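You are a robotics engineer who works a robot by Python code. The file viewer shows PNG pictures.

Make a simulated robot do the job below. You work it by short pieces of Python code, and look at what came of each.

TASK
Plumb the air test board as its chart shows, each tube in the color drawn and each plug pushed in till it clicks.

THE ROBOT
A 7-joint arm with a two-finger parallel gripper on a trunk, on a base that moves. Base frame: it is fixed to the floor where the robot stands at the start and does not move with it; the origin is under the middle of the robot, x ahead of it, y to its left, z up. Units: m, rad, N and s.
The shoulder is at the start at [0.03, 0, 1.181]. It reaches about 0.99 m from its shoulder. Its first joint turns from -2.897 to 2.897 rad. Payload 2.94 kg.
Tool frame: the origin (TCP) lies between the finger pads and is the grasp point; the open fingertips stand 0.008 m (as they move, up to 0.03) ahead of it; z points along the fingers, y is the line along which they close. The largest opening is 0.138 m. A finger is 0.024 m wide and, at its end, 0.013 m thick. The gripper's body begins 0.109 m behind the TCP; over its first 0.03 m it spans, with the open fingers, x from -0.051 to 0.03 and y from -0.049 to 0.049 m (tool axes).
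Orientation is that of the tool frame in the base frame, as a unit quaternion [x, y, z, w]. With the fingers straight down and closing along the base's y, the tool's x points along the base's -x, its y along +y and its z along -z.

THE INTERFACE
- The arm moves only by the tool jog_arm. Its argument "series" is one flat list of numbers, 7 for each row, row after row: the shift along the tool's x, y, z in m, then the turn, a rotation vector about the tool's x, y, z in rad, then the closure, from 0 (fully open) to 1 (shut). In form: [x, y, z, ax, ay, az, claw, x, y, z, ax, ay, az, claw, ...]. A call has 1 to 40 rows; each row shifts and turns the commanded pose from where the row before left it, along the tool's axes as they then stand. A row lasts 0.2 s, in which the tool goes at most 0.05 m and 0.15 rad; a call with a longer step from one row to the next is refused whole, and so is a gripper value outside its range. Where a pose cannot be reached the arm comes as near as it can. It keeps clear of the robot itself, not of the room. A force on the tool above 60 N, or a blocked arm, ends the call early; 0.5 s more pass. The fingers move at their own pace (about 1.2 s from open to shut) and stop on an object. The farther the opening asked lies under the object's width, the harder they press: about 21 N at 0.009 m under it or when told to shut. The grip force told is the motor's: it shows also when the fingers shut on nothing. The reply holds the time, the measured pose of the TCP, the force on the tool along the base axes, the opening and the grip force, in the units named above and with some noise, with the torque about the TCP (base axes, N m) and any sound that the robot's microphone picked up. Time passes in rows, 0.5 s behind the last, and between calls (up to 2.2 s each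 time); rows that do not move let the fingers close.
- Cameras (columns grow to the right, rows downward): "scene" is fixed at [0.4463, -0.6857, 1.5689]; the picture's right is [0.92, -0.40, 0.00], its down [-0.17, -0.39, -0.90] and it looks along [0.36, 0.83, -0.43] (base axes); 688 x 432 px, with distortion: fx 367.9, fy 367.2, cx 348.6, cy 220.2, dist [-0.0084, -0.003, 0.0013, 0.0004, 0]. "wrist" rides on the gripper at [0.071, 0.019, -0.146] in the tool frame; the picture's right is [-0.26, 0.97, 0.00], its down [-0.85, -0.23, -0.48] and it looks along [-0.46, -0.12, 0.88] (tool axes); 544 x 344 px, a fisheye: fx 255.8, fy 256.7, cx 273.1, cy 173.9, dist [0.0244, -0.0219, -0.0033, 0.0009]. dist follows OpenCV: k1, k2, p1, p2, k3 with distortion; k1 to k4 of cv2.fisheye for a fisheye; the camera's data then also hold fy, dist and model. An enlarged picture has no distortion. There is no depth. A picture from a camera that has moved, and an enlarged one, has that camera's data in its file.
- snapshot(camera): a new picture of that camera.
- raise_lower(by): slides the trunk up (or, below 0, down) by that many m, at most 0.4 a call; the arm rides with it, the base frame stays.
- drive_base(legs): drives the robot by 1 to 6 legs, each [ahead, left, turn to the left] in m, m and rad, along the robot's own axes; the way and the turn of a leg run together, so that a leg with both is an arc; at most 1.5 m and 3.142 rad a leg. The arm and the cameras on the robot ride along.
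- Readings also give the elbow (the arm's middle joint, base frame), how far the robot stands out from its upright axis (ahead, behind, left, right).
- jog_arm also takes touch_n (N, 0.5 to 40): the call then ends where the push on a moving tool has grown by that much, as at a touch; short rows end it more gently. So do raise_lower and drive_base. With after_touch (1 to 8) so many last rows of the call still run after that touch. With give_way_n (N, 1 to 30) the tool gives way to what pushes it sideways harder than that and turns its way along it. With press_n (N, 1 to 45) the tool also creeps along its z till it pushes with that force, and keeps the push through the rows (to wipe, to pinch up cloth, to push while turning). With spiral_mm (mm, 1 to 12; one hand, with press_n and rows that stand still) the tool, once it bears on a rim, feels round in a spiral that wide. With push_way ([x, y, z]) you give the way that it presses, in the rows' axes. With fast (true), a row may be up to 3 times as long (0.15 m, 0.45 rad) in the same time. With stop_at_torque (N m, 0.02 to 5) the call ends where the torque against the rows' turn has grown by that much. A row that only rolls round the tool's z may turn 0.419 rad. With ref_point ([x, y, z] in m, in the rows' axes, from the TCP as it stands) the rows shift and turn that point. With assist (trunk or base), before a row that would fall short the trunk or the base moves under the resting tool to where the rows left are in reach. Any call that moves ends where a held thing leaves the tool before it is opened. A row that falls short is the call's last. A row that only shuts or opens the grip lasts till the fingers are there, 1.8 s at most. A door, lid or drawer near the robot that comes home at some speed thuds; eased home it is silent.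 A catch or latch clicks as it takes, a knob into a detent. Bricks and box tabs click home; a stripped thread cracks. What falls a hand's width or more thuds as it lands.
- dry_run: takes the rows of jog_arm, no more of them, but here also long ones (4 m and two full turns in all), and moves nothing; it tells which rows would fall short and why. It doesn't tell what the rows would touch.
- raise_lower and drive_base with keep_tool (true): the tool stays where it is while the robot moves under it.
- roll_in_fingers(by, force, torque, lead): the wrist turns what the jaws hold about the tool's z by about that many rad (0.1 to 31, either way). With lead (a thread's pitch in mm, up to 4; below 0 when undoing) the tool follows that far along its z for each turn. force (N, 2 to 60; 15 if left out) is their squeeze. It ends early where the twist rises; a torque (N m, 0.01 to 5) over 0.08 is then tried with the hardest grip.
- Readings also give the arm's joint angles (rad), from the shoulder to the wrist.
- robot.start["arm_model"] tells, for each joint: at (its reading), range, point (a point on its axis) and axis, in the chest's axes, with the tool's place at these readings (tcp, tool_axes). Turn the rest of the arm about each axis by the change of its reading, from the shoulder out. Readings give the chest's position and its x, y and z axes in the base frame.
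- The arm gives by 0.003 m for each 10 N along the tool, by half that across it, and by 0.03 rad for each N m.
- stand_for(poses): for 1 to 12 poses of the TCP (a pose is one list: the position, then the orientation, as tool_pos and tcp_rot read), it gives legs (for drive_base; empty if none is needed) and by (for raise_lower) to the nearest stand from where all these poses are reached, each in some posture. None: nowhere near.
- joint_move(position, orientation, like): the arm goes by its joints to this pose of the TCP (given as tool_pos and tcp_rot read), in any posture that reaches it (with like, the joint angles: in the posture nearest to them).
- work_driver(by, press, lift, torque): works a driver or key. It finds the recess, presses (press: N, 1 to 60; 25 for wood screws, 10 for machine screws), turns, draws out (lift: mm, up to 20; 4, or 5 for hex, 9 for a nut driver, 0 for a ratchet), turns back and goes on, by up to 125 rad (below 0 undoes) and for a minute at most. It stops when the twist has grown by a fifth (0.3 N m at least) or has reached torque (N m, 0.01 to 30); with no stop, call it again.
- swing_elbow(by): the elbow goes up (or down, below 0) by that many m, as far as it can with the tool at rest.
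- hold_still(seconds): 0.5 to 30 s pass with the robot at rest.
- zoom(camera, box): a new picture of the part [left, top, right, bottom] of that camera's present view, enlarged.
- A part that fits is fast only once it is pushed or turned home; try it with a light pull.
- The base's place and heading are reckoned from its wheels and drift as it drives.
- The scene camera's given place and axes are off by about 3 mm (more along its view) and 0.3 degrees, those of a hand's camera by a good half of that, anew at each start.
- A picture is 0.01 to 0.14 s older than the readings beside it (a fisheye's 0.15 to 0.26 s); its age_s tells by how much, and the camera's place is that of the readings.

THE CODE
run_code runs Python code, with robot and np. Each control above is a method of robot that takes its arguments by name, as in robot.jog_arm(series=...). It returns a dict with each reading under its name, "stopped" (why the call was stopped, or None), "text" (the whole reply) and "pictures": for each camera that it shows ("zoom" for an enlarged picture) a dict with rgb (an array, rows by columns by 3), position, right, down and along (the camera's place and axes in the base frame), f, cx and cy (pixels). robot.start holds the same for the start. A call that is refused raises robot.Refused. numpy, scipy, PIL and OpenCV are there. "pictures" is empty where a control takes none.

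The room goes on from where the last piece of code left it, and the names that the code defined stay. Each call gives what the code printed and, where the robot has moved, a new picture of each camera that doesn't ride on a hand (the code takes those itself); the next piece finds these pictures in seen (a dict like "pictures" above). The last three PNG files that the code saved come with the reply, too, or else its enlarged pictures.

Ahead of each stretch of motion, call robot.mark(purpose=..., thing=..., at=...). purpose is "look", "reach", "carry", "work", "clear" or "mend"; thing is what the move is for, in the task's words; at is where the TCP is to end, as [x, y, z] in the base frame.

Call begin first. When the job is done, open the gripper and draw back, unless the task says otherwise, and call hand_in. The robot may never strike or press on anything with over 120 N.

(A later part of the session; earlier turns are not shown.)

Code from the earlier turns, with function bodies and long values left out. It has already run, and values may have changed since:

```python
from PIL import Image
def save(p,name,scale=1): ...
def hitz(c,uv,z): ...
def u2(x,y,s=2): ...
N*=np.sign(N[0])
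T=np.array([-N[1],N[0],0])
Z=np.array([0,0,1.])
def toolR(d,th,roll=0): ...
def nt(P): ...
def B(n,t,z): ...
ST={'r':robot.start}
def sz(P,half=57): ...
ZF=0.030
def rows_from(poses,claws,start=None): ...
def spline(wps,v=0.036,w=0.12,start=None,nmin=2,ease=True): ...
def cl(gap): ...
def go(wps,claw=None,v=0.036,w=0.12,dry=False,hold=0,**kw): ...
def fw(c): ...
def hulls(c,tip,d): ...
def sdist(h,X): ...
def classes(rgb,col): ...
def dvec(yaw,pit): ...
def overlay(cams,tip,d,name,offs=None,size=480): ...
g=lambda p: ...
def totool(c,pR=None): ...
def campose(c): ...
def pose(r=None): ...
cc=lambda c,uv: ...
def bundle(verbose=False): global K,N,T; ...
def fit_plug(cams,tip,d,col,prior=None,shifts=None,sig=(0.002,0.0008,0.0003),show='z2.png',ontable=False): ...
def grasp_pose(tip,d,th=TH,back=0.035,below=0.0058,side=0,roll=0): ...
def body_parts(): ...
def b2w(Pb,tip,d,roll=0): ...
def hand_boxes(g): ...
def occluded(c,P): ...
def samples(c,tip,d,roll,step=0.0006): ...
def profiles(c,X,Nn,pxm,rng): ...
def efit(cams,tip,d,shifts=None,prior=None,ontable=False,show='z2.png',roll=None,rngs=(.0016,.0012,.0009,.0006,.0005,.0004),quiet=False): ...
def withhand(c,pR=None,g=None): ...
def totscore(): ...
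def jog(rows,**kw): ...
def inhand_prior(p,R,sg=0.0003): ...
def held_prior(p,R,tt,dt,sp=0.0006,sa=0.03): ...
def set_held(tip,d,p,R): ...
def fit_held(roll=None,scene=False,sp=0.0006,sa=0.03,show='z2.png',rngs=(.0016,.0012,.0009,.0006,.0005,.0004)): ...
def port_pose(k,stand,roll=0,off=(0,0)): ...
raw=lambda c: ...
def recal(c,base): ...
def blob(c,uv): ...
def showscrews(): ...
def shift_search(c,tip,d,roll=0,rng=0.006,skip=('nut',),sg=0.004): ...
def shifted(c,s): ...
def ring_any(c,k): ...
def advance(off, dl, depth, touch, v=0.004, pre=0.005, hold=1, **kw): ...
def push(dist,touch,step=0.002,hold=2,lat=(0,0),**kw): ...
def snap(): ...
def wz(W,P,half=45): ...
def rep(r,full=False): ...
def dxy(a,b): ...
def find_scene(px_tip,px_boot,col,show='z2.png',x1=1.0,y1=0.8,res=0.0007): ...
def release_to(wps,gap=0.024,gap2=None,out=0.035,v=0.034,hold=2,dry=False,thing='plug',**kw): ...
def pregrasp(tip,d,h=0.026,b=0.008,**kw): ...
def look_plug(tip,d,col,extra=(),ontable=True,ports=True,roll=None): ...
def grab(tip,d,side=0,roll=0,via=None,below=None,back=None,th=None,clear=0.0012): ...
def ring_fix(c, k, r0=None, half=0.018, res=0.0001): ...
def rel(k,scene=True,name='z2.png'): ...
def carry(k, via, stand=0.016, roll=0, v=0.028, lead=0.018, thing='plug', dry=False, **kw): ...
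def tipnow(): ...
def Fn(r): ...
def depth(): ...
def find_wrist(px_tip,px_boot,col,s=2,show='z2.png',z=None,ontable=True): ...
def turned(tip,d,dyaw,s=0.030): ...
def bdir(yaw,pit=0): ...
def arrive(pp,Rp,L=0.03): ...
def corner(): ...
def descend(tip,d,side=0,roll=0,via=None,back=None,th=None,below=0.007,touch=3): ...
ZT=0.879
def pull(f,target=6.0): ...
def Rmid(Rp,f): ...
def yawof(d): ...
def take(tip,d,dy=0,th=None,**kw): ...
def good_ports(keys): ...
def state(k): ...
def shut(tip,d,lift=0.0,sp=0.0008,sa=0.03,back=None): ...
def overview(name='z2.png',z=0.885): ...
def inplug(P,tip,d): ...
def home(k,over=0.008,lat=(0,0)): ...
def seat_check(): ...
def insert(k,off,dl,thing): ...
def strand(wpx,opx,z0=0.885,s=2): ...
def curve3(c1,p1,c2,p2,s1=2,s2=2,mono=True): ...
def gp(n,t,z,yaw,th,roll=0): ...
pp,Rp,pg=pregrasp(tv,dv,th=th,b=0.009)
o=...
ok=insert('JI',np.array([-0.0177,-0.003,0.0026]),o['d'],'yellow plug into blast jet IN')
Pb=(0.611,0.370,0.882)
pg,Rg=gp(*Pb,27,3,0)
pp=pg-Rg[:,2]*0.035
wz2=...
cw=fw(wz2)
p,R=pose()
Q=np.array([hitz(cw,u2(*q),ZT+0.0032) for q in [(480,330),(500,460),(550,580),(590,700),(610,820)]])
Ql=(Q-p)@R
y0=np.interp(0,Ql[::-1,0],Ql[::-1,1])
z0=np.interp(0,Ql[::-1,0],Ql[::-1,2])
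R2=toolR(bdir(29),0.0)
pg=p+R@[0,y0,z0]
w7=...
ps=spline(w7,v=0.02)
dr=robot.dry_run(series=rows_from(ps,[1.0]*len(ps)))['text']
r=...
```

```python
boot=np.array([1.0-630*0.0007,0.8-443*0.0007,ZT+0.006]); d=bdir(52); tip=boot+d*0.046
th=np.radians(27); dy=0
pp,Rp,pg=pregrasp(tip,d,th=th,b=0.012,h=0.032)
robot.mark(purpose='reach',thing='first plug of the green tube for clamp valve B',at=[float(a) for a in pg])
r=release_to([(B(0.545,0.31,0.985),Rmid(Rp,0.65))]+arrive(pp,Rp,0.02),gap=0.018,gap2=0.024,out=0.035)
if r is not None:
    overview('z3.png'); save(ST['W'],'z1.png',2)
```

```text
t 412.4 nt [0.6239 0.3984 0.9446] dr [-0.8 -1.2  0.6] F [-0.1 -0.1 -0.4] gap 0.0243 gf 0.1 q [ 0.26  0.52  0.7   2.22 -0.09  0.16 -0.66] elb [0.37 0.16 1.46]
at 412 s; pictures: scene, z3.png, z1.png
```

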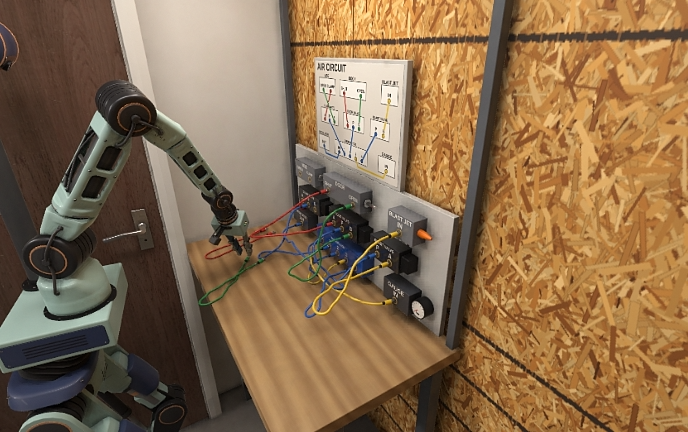

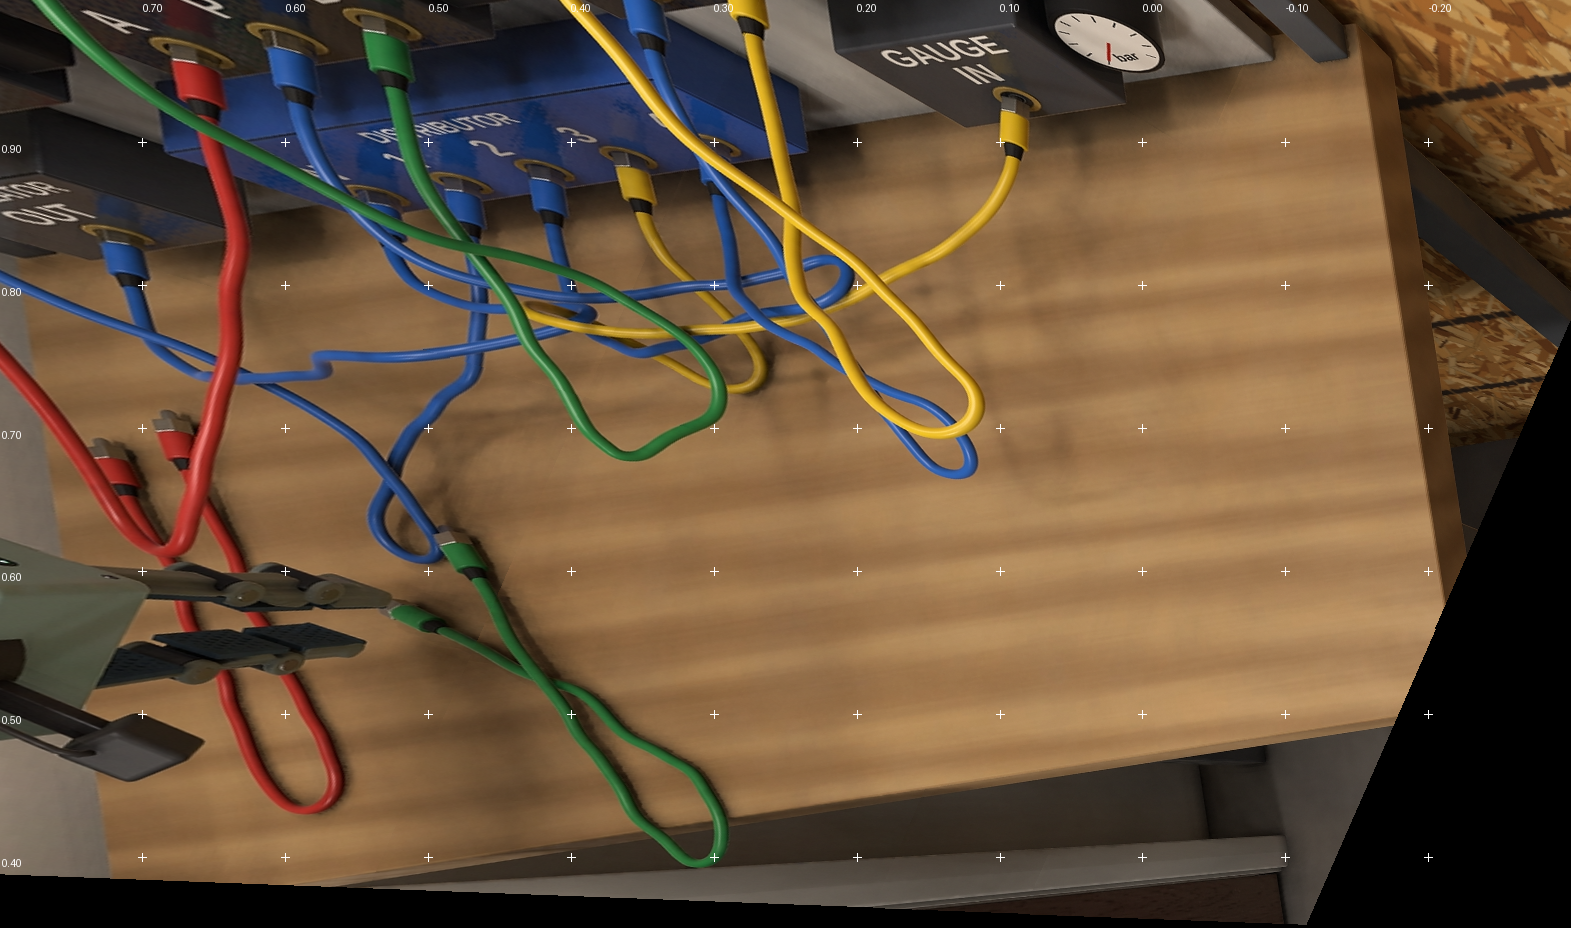

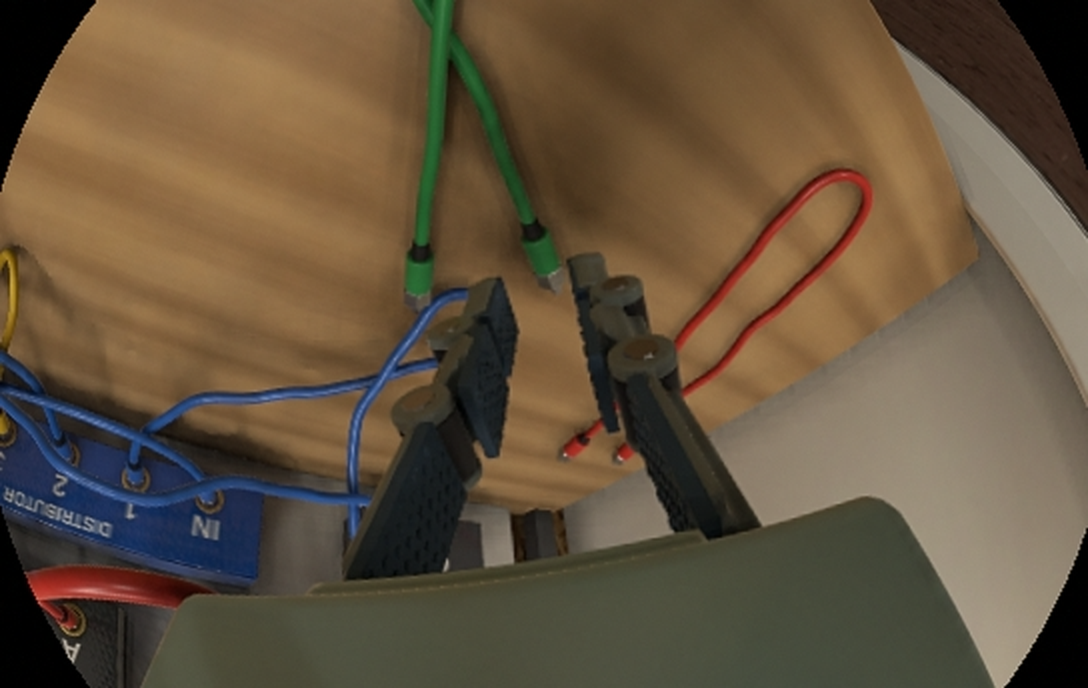

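```python
tip,d,cam=find_scene((99,440),(128,495),'r',show='z3.png')
th=np.radians(29); dy=13
tv,dv=turned(tip,d,dy); pp,Rp,pg=pregrasp(tv,dv,th=th,b=0.011)
corn=np.array([[x,y,z] for x in (-.051,.03) for y in (-.049,.049) for z in (-.109,-.139)]); print('body t max',((pg+corn@Rp.T)@T).max())
wps=[((pose()[0]+pp)/2+Z*0.03-N*0.015,Rmid(Rp,0.5)),(pp-Rp[:,2]*0.015,Rp),(pp,Rp)]
ps=spline(wps,v=0.028); dr=robot.dry_run(series=rows_from(ps,[cl(0.028)]*len(ps)))['text']; print(dr)
if 'every row is in reach' in dr:
    robot.mark(purpose='reach',thing='first plug of the red tube for clamp valve A',at=[float(a) for a in pg])
    r=go(wps,claw=cl(0.028),v=0.028,hold=2)
    tip,d=look_plug(tip,d,'r',[cam])
```

```text
tip [0.6907 0.7389 0.8852] nt [0.7927 0.6283 0.8852] yaw(board) 25.4 pitch -1.6 low 0.8790 sd [0.8 2.1 0.8] [3.8 1.5] ex [ 0.   -0.    0.35] cost 7
tip nt [0.7926 0.6285 0.8851] yaw 24.3 pitch -1.0 roll 19 low 0.8790 sd [0.4 1.5 0.7] [1.5 1. ] sh [ 0. -0.] score 72/253
body t max 0.6458397217266374
every row is in reach
t 415.2 nt [0.7488 0.6031 0.9373] dr [-2.3 -0.3 -0.2] F [ 0.4  0.3 -0.5] gap 0.0285 gf 0.0 q [-0.64  0.78  0.1   1.54 -0.09  0.34 -0.03] elb [0.42 0.37 1.39]
tip [0.6929 0.7286 0.8851] nt [0.7934 0.6178 0.8851] yaw(board) 18.2 pitch -4.0 low 0.8793 sd [0.8 0.6 0.7] [1.1 1.4] ex [-0.01  0.   -0.11 -0.97 -1.48  0.55] cost 19
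tip nt [0.7952 0.6179 0.8857] yaw 16.9 pitch 0.4 roll -28 low 0.8792 sd [0.5 0.3 0.5] [0.3 0.4] sh [-0.   0.  -1.8 -0.3] score 315/494
at 415 s; pictures: scene, z3.png, z1.png, z2.png
```

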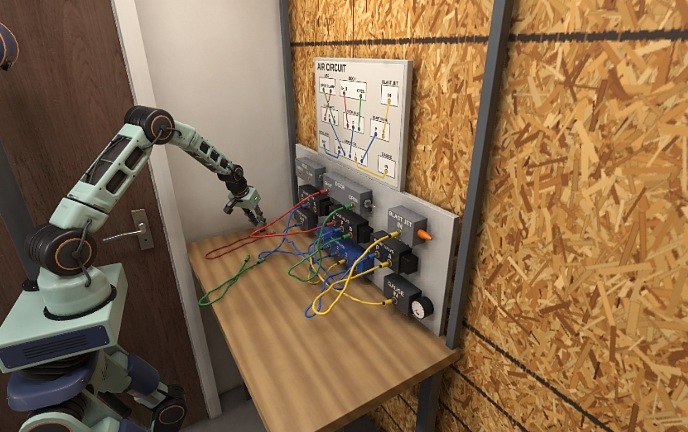

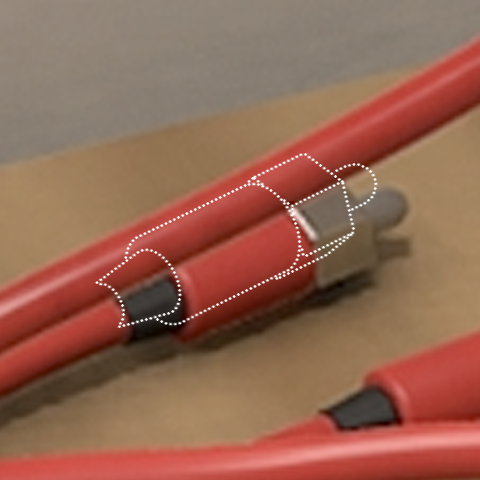

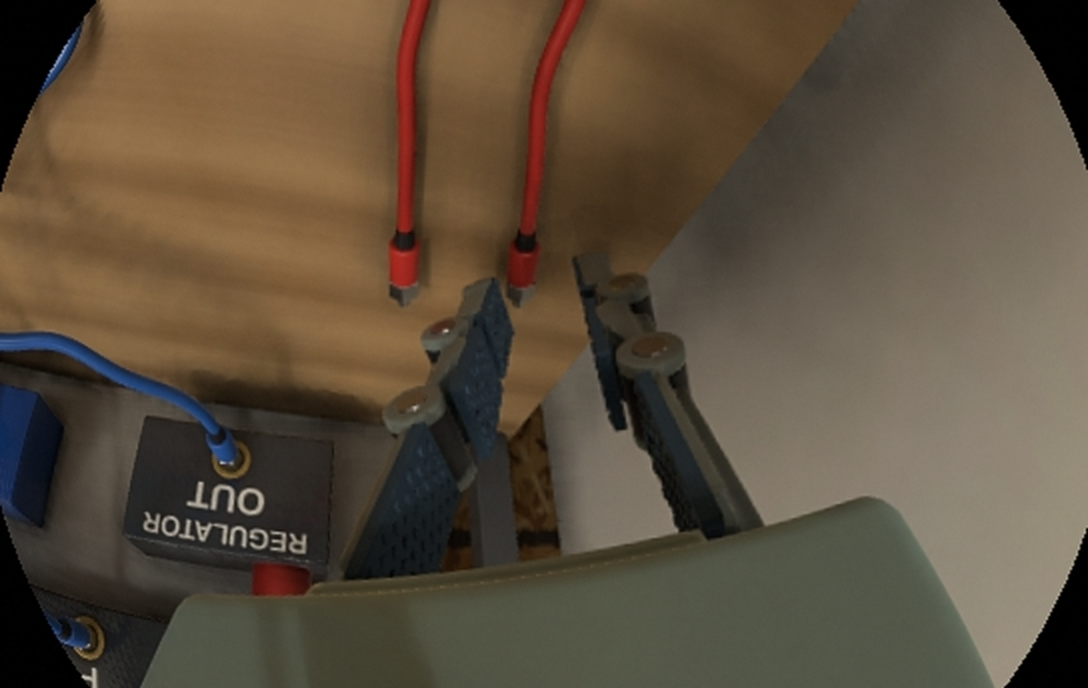

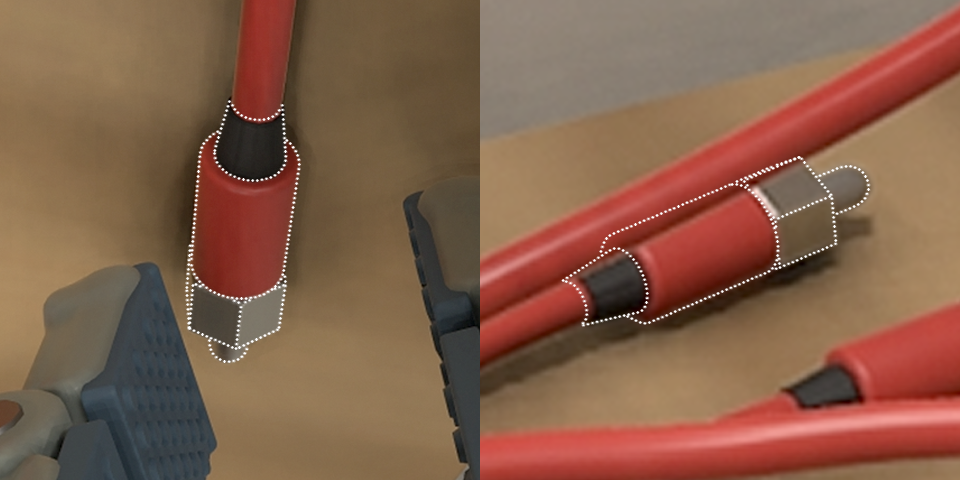

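```python
dy=12
if take(tip,d,dy,th):
    t_=tipnow(); print(nt(t_))
    r=carry('CA',[(t_+Z*0.04-T*0.008,0.1),(B(0.805,0.53,1.01),0.65)],v=0.026,thing='red plug to clamp valve A')
    if r is not None and r['finger_gap']>0.01:
        overview('z4.png')
        o=rel('CA')
        Image.open('z4.png').save('z1.png')
```

```text
t 417.6 nt [0.7572 0.6023 0.9114] dr [-0.6 -0.1 -0.2] F [-0.9 -0.6 -0.1] gap 0.0285 gf 0.1 q [-0.77  0.83 -0.04  1.54 -0.06  0.26  0.14] elb [0.41 0.39 1.38]
   > stopped in row 9: the force on the tool changed by as much as was asked; the commanded pose now lies on the ro
corner z 0.8793 err [-0.6  1.5  2.4]
axial err 1.9
t 418.5 nt [0.7576 0.604  0.9123] dr [-1.   0.4  0.2] F [0.6 0.  0.1] gap 0.0124 gf 21.0 q [-0.77  0.84 -0.04  1.53 -0.06  0.27  0.14] elb [0.41 0.4  1.38]
held tip [-22.2   0.2  42.9] ang 28.8 side 0.1
tip nt [0.7932 0.6231 0.886 ] yaw 27.8 pitch 0.5 roll 36 low 0.8795 sd [0.9 0.6 0.8] [0.9 0.9] sh [0. 0.] score 74/91
held tip [-22.5  -0.5  42.7] ang 28.7 side -1.0
back 36.3 below 5.4
[0.7932 0.6231 0.886 ]
t 421.6 nt [0.8349 0.4742 1.0646] dr [ 0.1  0.6 -0.5] F [-0.6 -0.  -0.5] gap 0.0124 gf 21.1 q [-0.77  0.68 -0.3   1.35 -0.01  0.66  0.42] elb [0.39 0.37 1.42]
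scene lock [-3.6 -0. ] 0.93
tip nt [0.8752 0.4746 1.0379] yaw 0.3 pitch -0.1 roll 29 low 1.0318 sd [0.6 0.2 0.5] [0.6 0.4] sh [-0.  -0.  -0.1 -0.4] score 137/195
held tip [-22.3  -0.6  42.9] ang 29.2 side -1.1
map: tip-port [-15.7   1.8  -0.6]
wrist: tip-port [-15.7   2.   -0.9] ring r 0.00886 n 58
two views: tip-port [-17.8   2.2   0.3] [0.0002, 0.0002] [0.0, 0.0] tip moved [-1.9  0.2  1.1] port moved [ 0.2 -0.2  0.2]
at 423 s; pictures: scene, z2.png, z3.png, z1.png
```

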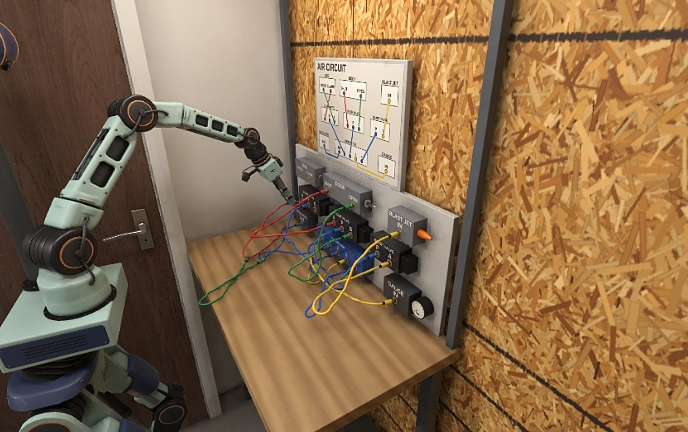

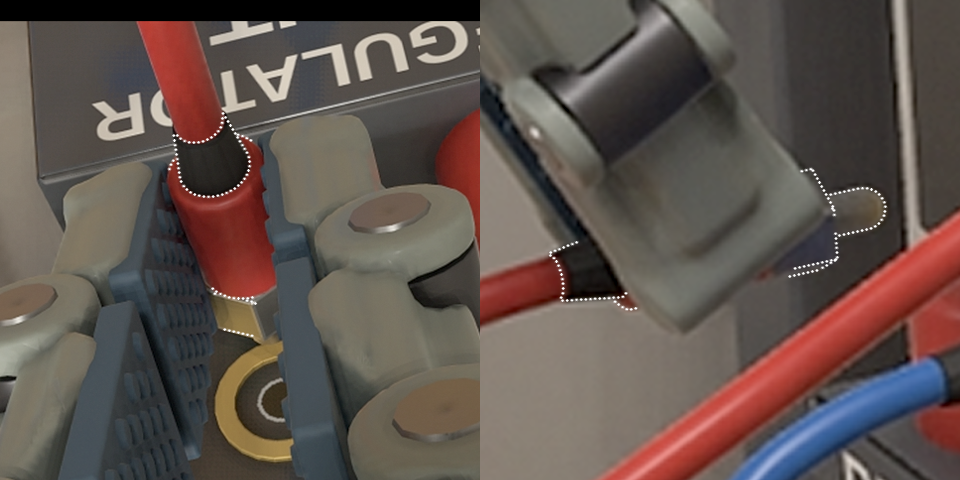

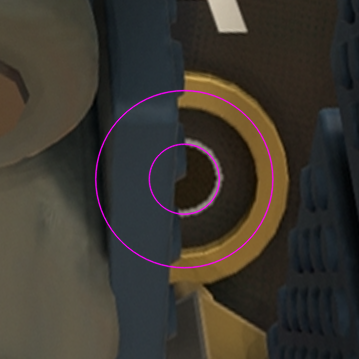

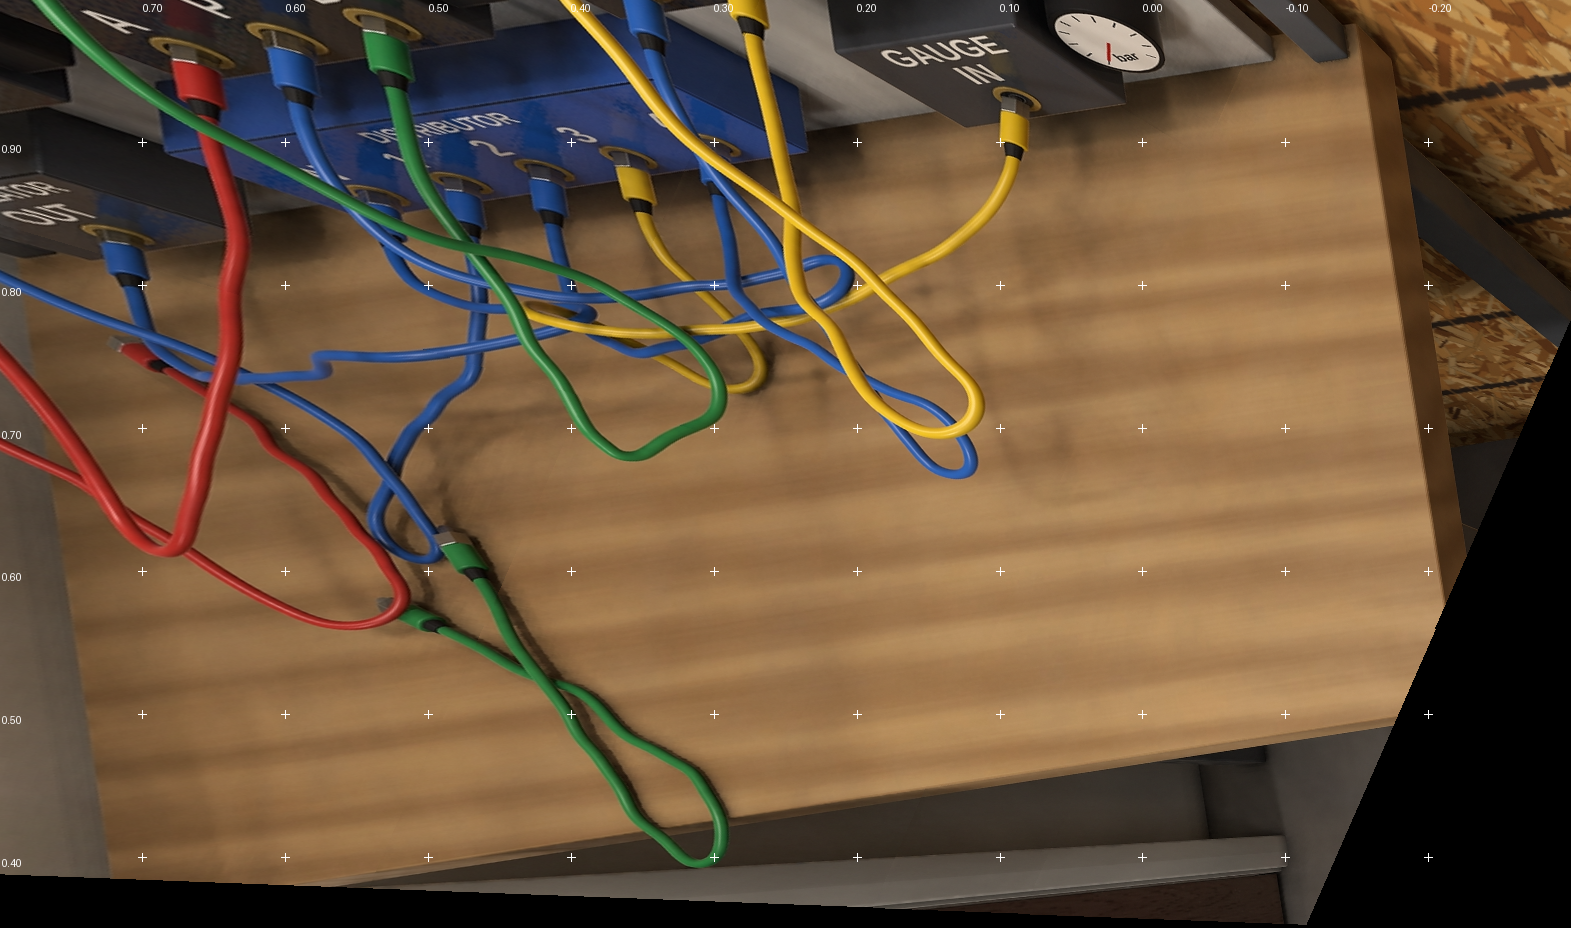

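```python
ok=insert('CA',np.array([-0.0171,0.0021,-0.0001]),o['d'],'red plug into clamp valve A')
print(ok)
save(ST['W'],'z1.png',2); save(sz(B(0.78,0.52,0.92),45),'z2.png',2)
```

```text
t 425.2 nt [0.8558 0.4709 1.0645] dr [-1.2  1.9  0.3] F [-0.1  0.9 -1.5] gap 0.0124 gf 21.3 q [-0.74  0.74 -0.29  1.25 -0.    0.7   0.4 ] elb [0.4  0.37 1.41]
   > stopped in row 9: the force on the tool changed by as much as was asked; the commanded pose now lies on the ro
tip-port [ 3.8 -1.5 -0.2] moment [-0.0153  0.0326 -0.01  ]
seated: pitch -1.4 yaw 0.9 score 62 tip-P0 [ 3.7 -1.  -0.9]
t 426.9 nt [0.8635 0.4715 1.0632] dr [-0.5 -0.6 -1. ] F [-14.8  -0.3  -0.3] gap 0.0124 gf 21.0 q [-0.71  0.77 -0.27  1.18  0.01  0.75  0.39] elb [0.41 0.36 1.39]
   > heard: snap
tip-port [10.9 -1.  -2.3]
t 427.8 nt [0.8625 0.4714 1.0632] dr [ 0.1 -0.4 -1.6] F [ 5.1  2.2 -0.8] gap 0.0124 gf 21.3 q [-0.73  0.74 -0.28  1.24  0.    0.7   0.39] elb [0.41 0.37 1.4 ]
tip-port [10.8 -0.8 -1.2]
done CA (0.01075858704254169, 5.122205540447328)
True
at 428 s; pictures: scene, z3.png, z1.png, z2.png
```

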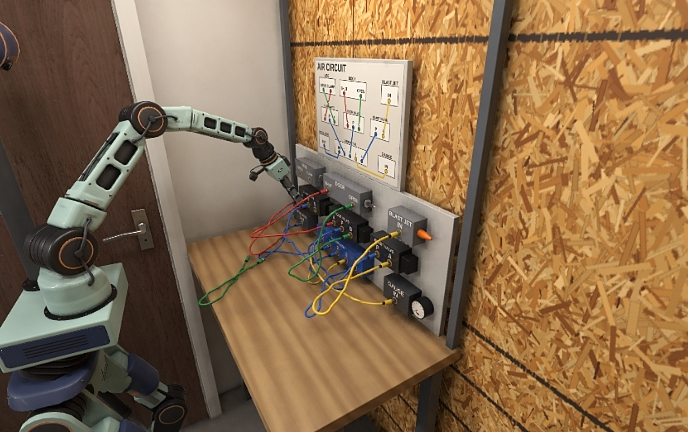

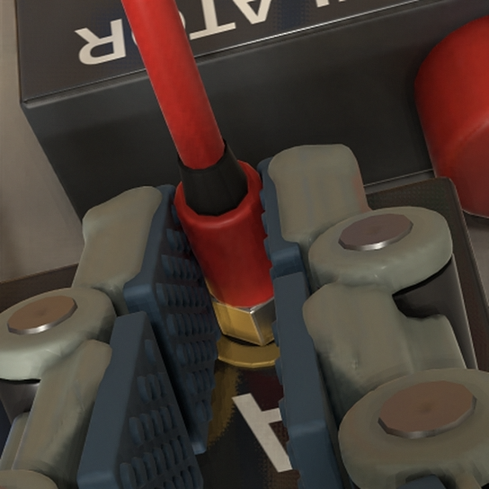

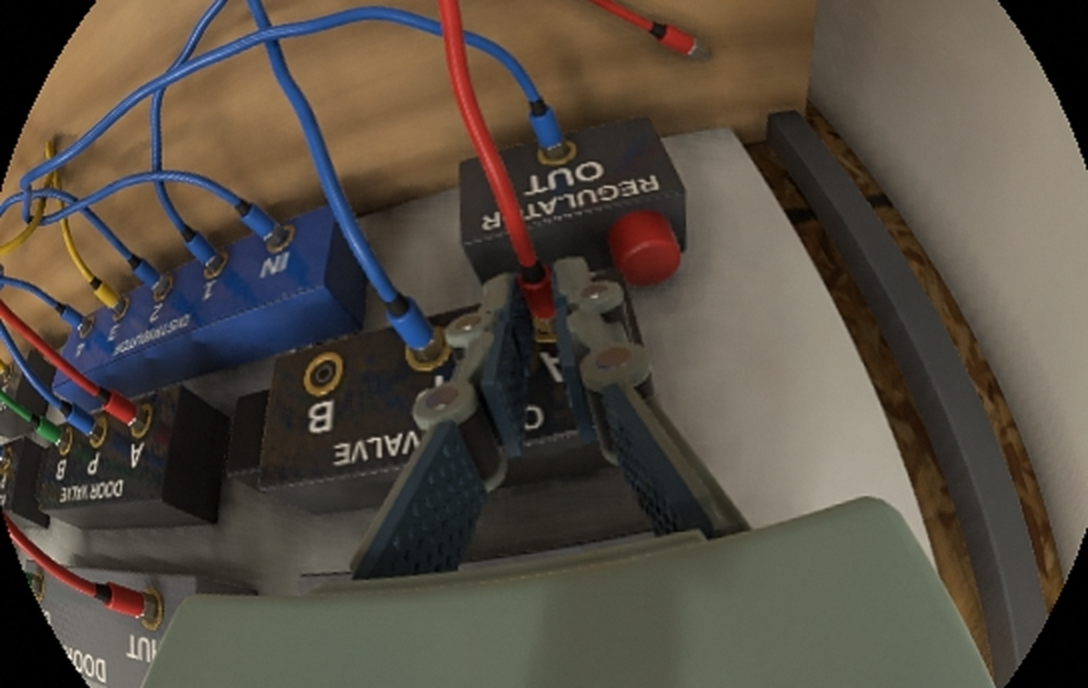

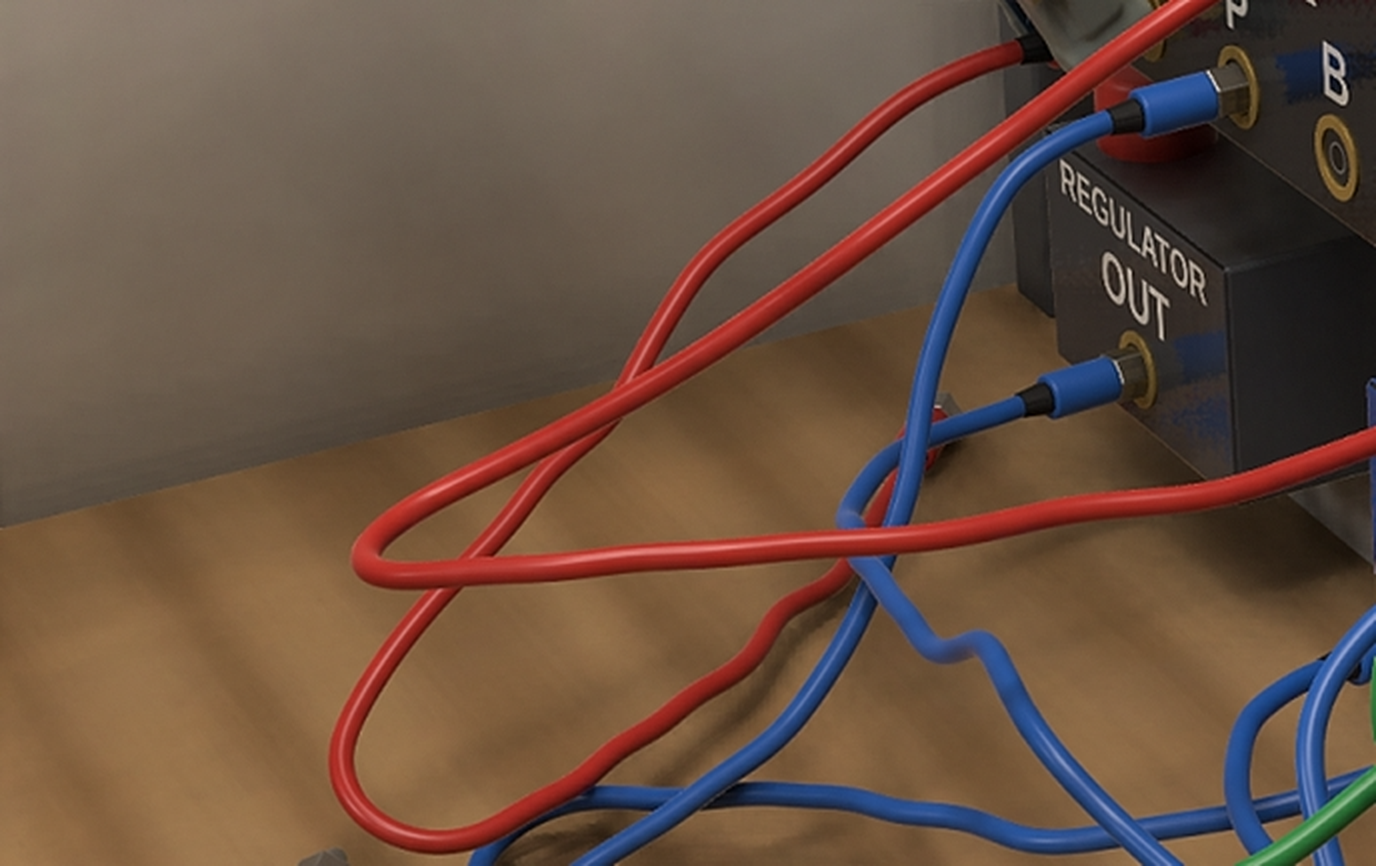

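```python
tip,d,camw=find_wrist((706,54),(655,28),'r',show='z3.png')
th=np.radians(27); dy=-13
tv,dv=turned(tip,d,dy); pp,Rp,pg=pregrasp(tv,dv,th=th,b=0.011)
Cn=pg+corn@Rp.T; print('body t max',(Cn@T).max(),'n max',(Cn@N).max(),'cam',nt(pg+Rp@[.071,.019,-.146]))
if (Cn@T).max()<0.645 and (Cn@N).max()<0.882:
    robot.mark(purpose='reach',thing='second plug of the red tube for vise CLAMP',at=[float(a) for a in pg])
    r=release_to([(B(0.815,0.545,1.075),Rmid(Rp,0.4))]+arrive(pp,Rp,0.035),gap2=0.028,v=0.03)
    if r is not None: tip,d=look_plug(tip,d,'r',[camw])
```

```text
tip [0.7809 0.7169 0.8841] nt [0.8786 0.5931 0.8841] yaw(board) 51.4 pitch -7.4 low 0.8789 sd [0.6 0.6 1.1] [1.  2.4] ex [-0.   -0.   -0.14] cost 3
tip nt [0.8795 0.5943 0.8848] yaw 52.3 pitch -1.8 roll 60 low 0.8789 sd [0.3 0.3 0.7] [0.3 0.8] sh [-0. -0.] score 206/278
body t max 0.6035751864846813 n max 0.8861044145678098 cam [0.7454 0.5005 1.0143]
at 428 s; pictures: z3.png
```

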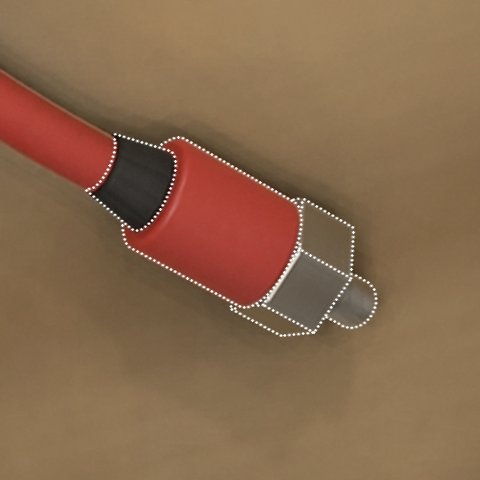

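```python
th=np.radians(31); dy=-17
tv,dv=turned(tip,d,dy); pp,Rp,pg=pregrasp(tv,dv,th=th,b=0.009)
Cn=pg+corn@Rp.T; print(np.array([nt(c) for c in Cn]).round(3),'cam',nt(pg+Rp@[.071,.019,-.146]))
if (Cn@T).max()<0.645 and (Cn@N).max()<0.882:
    r=release_to([(B(0.815,0.55,1.075),Rmid(Rp,0.4)),(pp-Rp[:,2]*0.015+Z*0.025,Rp),(pp,Rp)],gap2=0.030,v=0.03)
    if r is not None: tip,d=look_plug(tip,d,'r',[camw])
```

```text
[[0.874 0.52  1.032]
 [0.862 0.511 1.058]
 [0.818 0.6   1.032]
 [0.806 0.591 1.058]
 [0.817 0.479 0.993]
 [0.805 0.471 1.019]
 [0.76  0.559 0.993]
 [0.748 0.551 1.019]] cam [0.7334 0.5035 1.005 ]
t 431.9 nt [0.8429 0.5599 0.9401] dr [-0.5 -0.4  1.6] F [ 0.   0.4 -0. ] gap 0.0304 gf 0.0 q [-0.52  0.92  0.11  1.25  0.04  0.47 -0.23] elb [0.46 0.34 1.35]
tip [0.7823 0.7164 0.8841] nt [0.8799 0.5925 0.8841] yaw(board) 50.7 pitch -7.6 low 0.8789 sd [0.9 0.7 0.8] [0.8 1.7] ex [-0.01  0.01 -0.11  0.33 -1.17 -0.12] cost 4
tip nt [0.8816 0.5943 0.8852] yaw 52.4 pitch -1.7 roll 62 low 0.8792 sd [0.5 0.4 0.5] [0.3 0.5] sh [-0.   0.  -0.3 -1.3] score 404/515
at 432 s; pictures: scene, z1.png, z2.png
```

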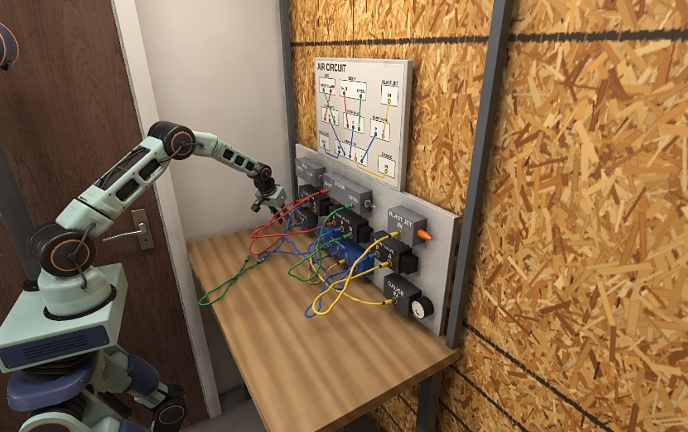

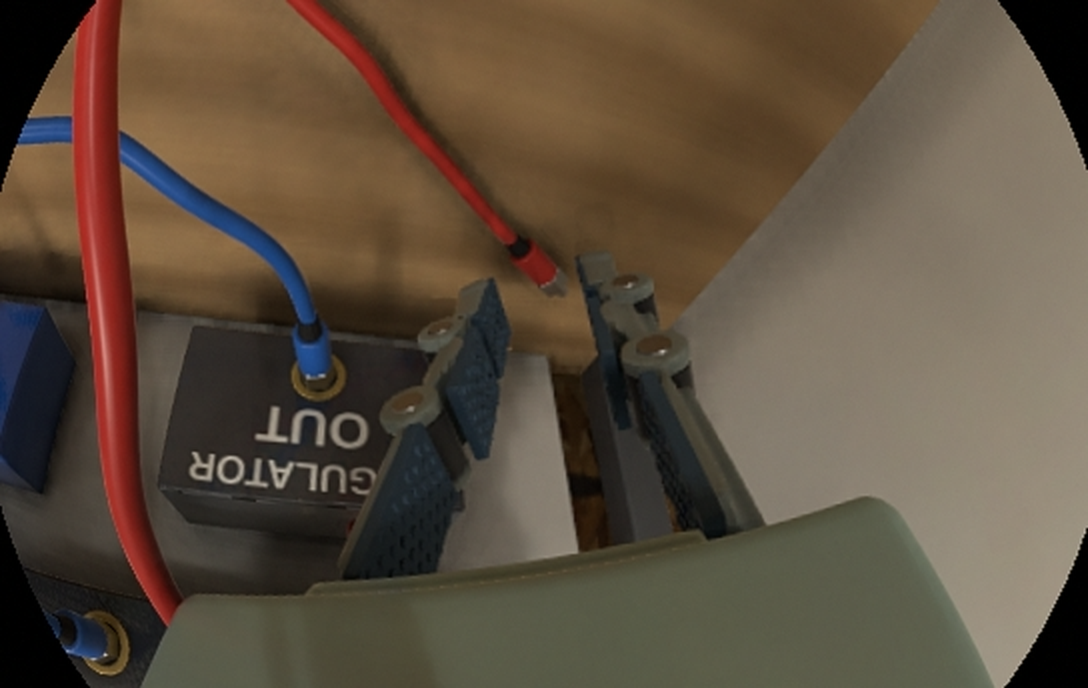

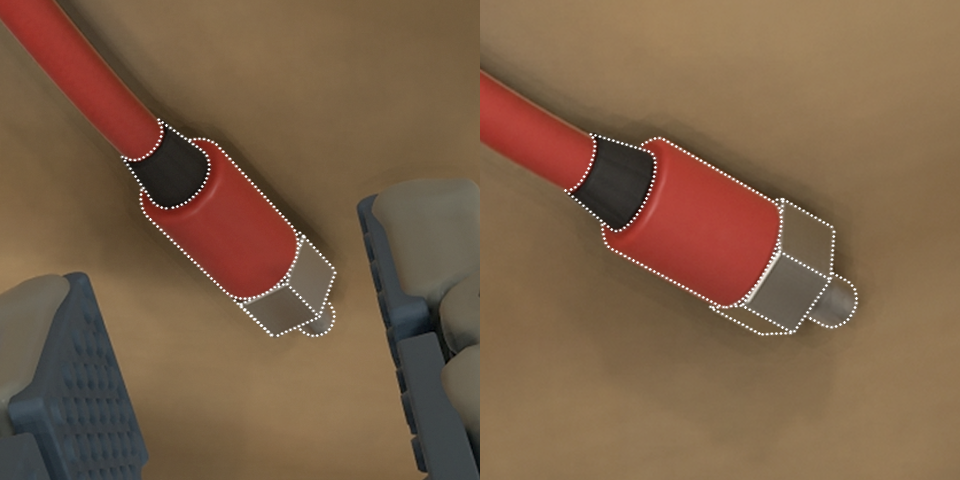

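```python
if take(tip,d,dy,th):
    t_=tipnow(); print(nt(t_))
    r=carry('VC',[(t_+Z*0.04-N*0.015,0.15),(B(0.835,0.555,1.05),0.6),(B(0.825,0.47,1.135),0.95)],v=0.026,thing='red plug to vise CLAMP')
    if r is not None and r['finger_gap']>0.01:
        overview('z4.png')
        o=rel('VC')
        Image.open('z4.png').save('z1.png')
```

```text
t 434.3 nt [0.8537 0.5614 0.9119] dr [-0.8 -0.7  0.4] F [ 0.1  0.7 -0.4] gap 0.0304 gf 0.0 q [-0.52  1.    0.11  1.2   0.03  0.44 -0.24] elb [0.48 0.35 1.33]
   > stopped in row 9: the force on the tool changed by as much as was asked; the commanded pose now lies on the ro
corner z 0.8799 err [-1.7  1.9  3.6]
axial err 3.3
t 435.2 nt [0.8557 0.5656 0.9132] dr [-1.9  0.   1.6] F [-0.2 -0.1  0.5] gap 0.0125 gf 20.9 q [-0.52  1.    0.11  1.19  0.03  0.45 -0.24] elb [0.48 0.35 1.32]
held tip [-20.4  -0.6  43.6] ang 30.9 side -0.2
tip nt [0.8879 0.5893 0.8851] yaw 36.3 pitch -2.3 roll 57 low 0.8793 sd [0.8 0.6 0.8] [0.6 0.8] sh [0. 0.] score 90/108
held tip [-21.2   0.5  44.1] ang 31.6 side 0.7
back 35.6 below 5.4
[0.8879 0.5893 0.8851]
t 439.8 nt [0.832  0.4    1.1688] dr [ 1.   1.3 -0.3] F [ 0.3  0.2 -0.1] gap 0.0125 gf 21.2 q [-0.73  0.49 -0.36  1.38 -0.    0.76  0.32] elb [0.35 0.32 1.46]
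scene lock [-2.6 -0.4] 0.62
tip nt [0.8735 0.4    1.1435] yaw 0.3 pitch 2.2 roll 57 low 1.1358 sd [0.6 0.1 0.4] [0.4 0.5] sh [ 0.  -0.  -0.6 -0.5] score 153/221
held tip [-21.7   0.8  43.4] ang 29.8 side 1.4
map: tip-port [-17.4  -0.6   0.1]
wrist: tip-port [-17.4   0.    0.2] ring r 0.00879 n 44
two views: tip-port [-19.    0.2   1.1] [0.0, 0.0] [0.0, 0.0] tip moved [-1.8  0.2  1.1] port moved [-0.3 -0.6  0.1]
at 451 s; pictures: scene, z2.png, z3.png, z1.png
```

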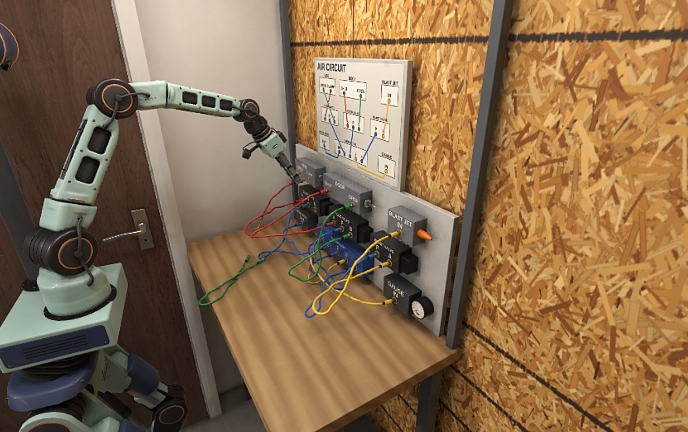

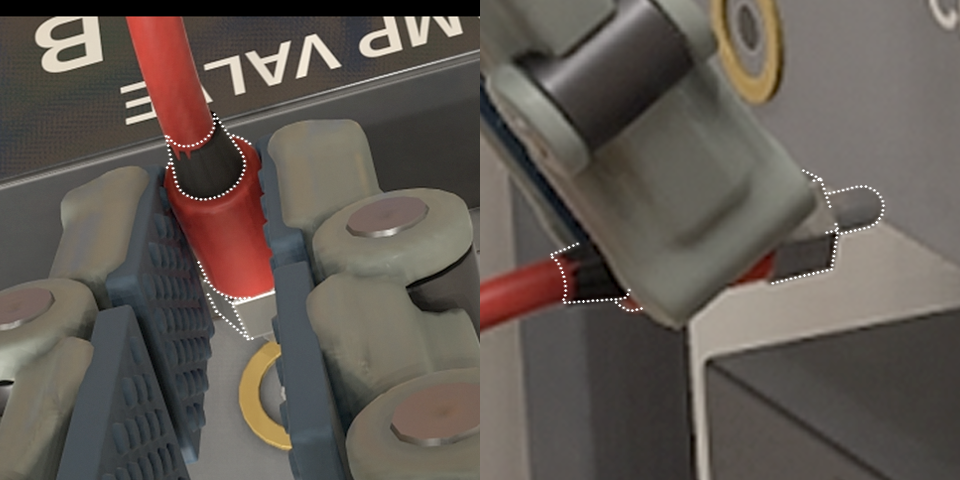

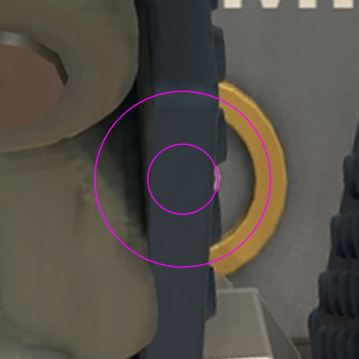

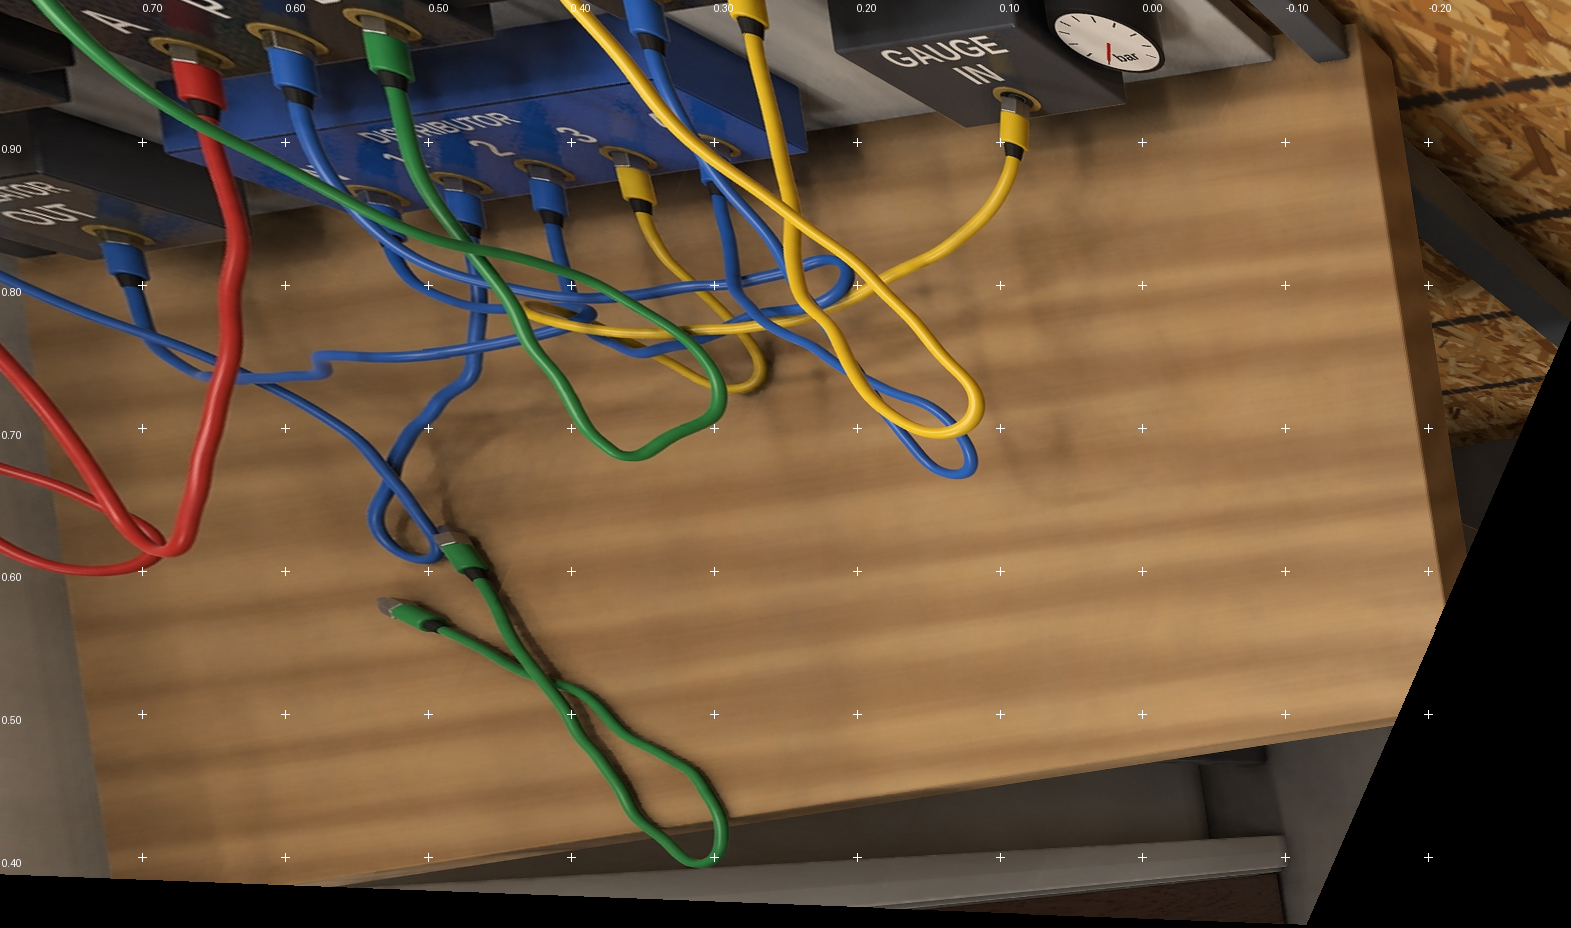

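```python
ok=insert('VC',np.array([-0.0185,0.0002,0.0008]),o['d'],'red plug into vise CLAMP')
print(ok)
save(sz(B(0.72,0.40,1.0),70),'z1.png',2)
tip,d,cam=find_scene((440,528),(478,578),'g')
```

```text
t 455.0 nt [0.8548 0.4011 1.1685] dr [-1.4  0.8 -1.1] F [-1.1 -0.2 -0.4] gap 0.0125 gf 20.7 q [-0.67  0.58 -0.33  1.22  0.04  0.87  0.28] elb [0.38 0.33 1.44]
   > stopped in row 9: the force on the tool changed by as much as was asked; the commanded pose now lies on the ro
tip-port [ 3.2  1.2 -1. ] moment [0.0341 0.0252 0.    ]
seated: pitch 0.4 yaw -1.1 score 72 tip-P0 [ 3.2  0.3 -0.8]
t 456.6 nt [0.8617 0.4014 1.1701] dr [-0.4 -0.8  0.1] F [-15.3  -0.9  -0.6] gap 0.0125 gf 20.7 q [-0.65  0.62 -0.32  1.15  0.05  0.91  0.28] elb [0.39 0.33 1.43]
   > heard: snap
tip-port [ 9.8  1.4 -0. ]
t 457.4 nt [0.8616 0.401  1.1687] dr [-1.   1.5  0.4] F [ 3.9  1.1 -0.5] gap 0.0125 gf 20.7 q [-0.66  0.59 -0.33  1.21  0.04  0.85  0.28] elb [0.38 0.33 1.44]
tip-port [10.4  1.2 -0.4]
done VC (0.010375809116741562, 3.9152038451451125)
True
tip [0.6294 0.4912 0.8852] nt [0.6953 0.3924 0.8852] yaw(board) 31.5 pitch -1.8 low 0.8790 sd [0.7 1.8 0.8] [3.2 1.6] ex [-0.    0.   -0.18] cost 1
tip nt [0.697  0.3907 0.8852] yaw 26.7 pitch -0.3 roll 29 low 0.8790 sd [0.3 1.1 0.6] [0.8 0.7] sh [ 0. -0.] score 169/256
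at 457 s; pictures: scene, z3.png, z1.png, z2.png
```

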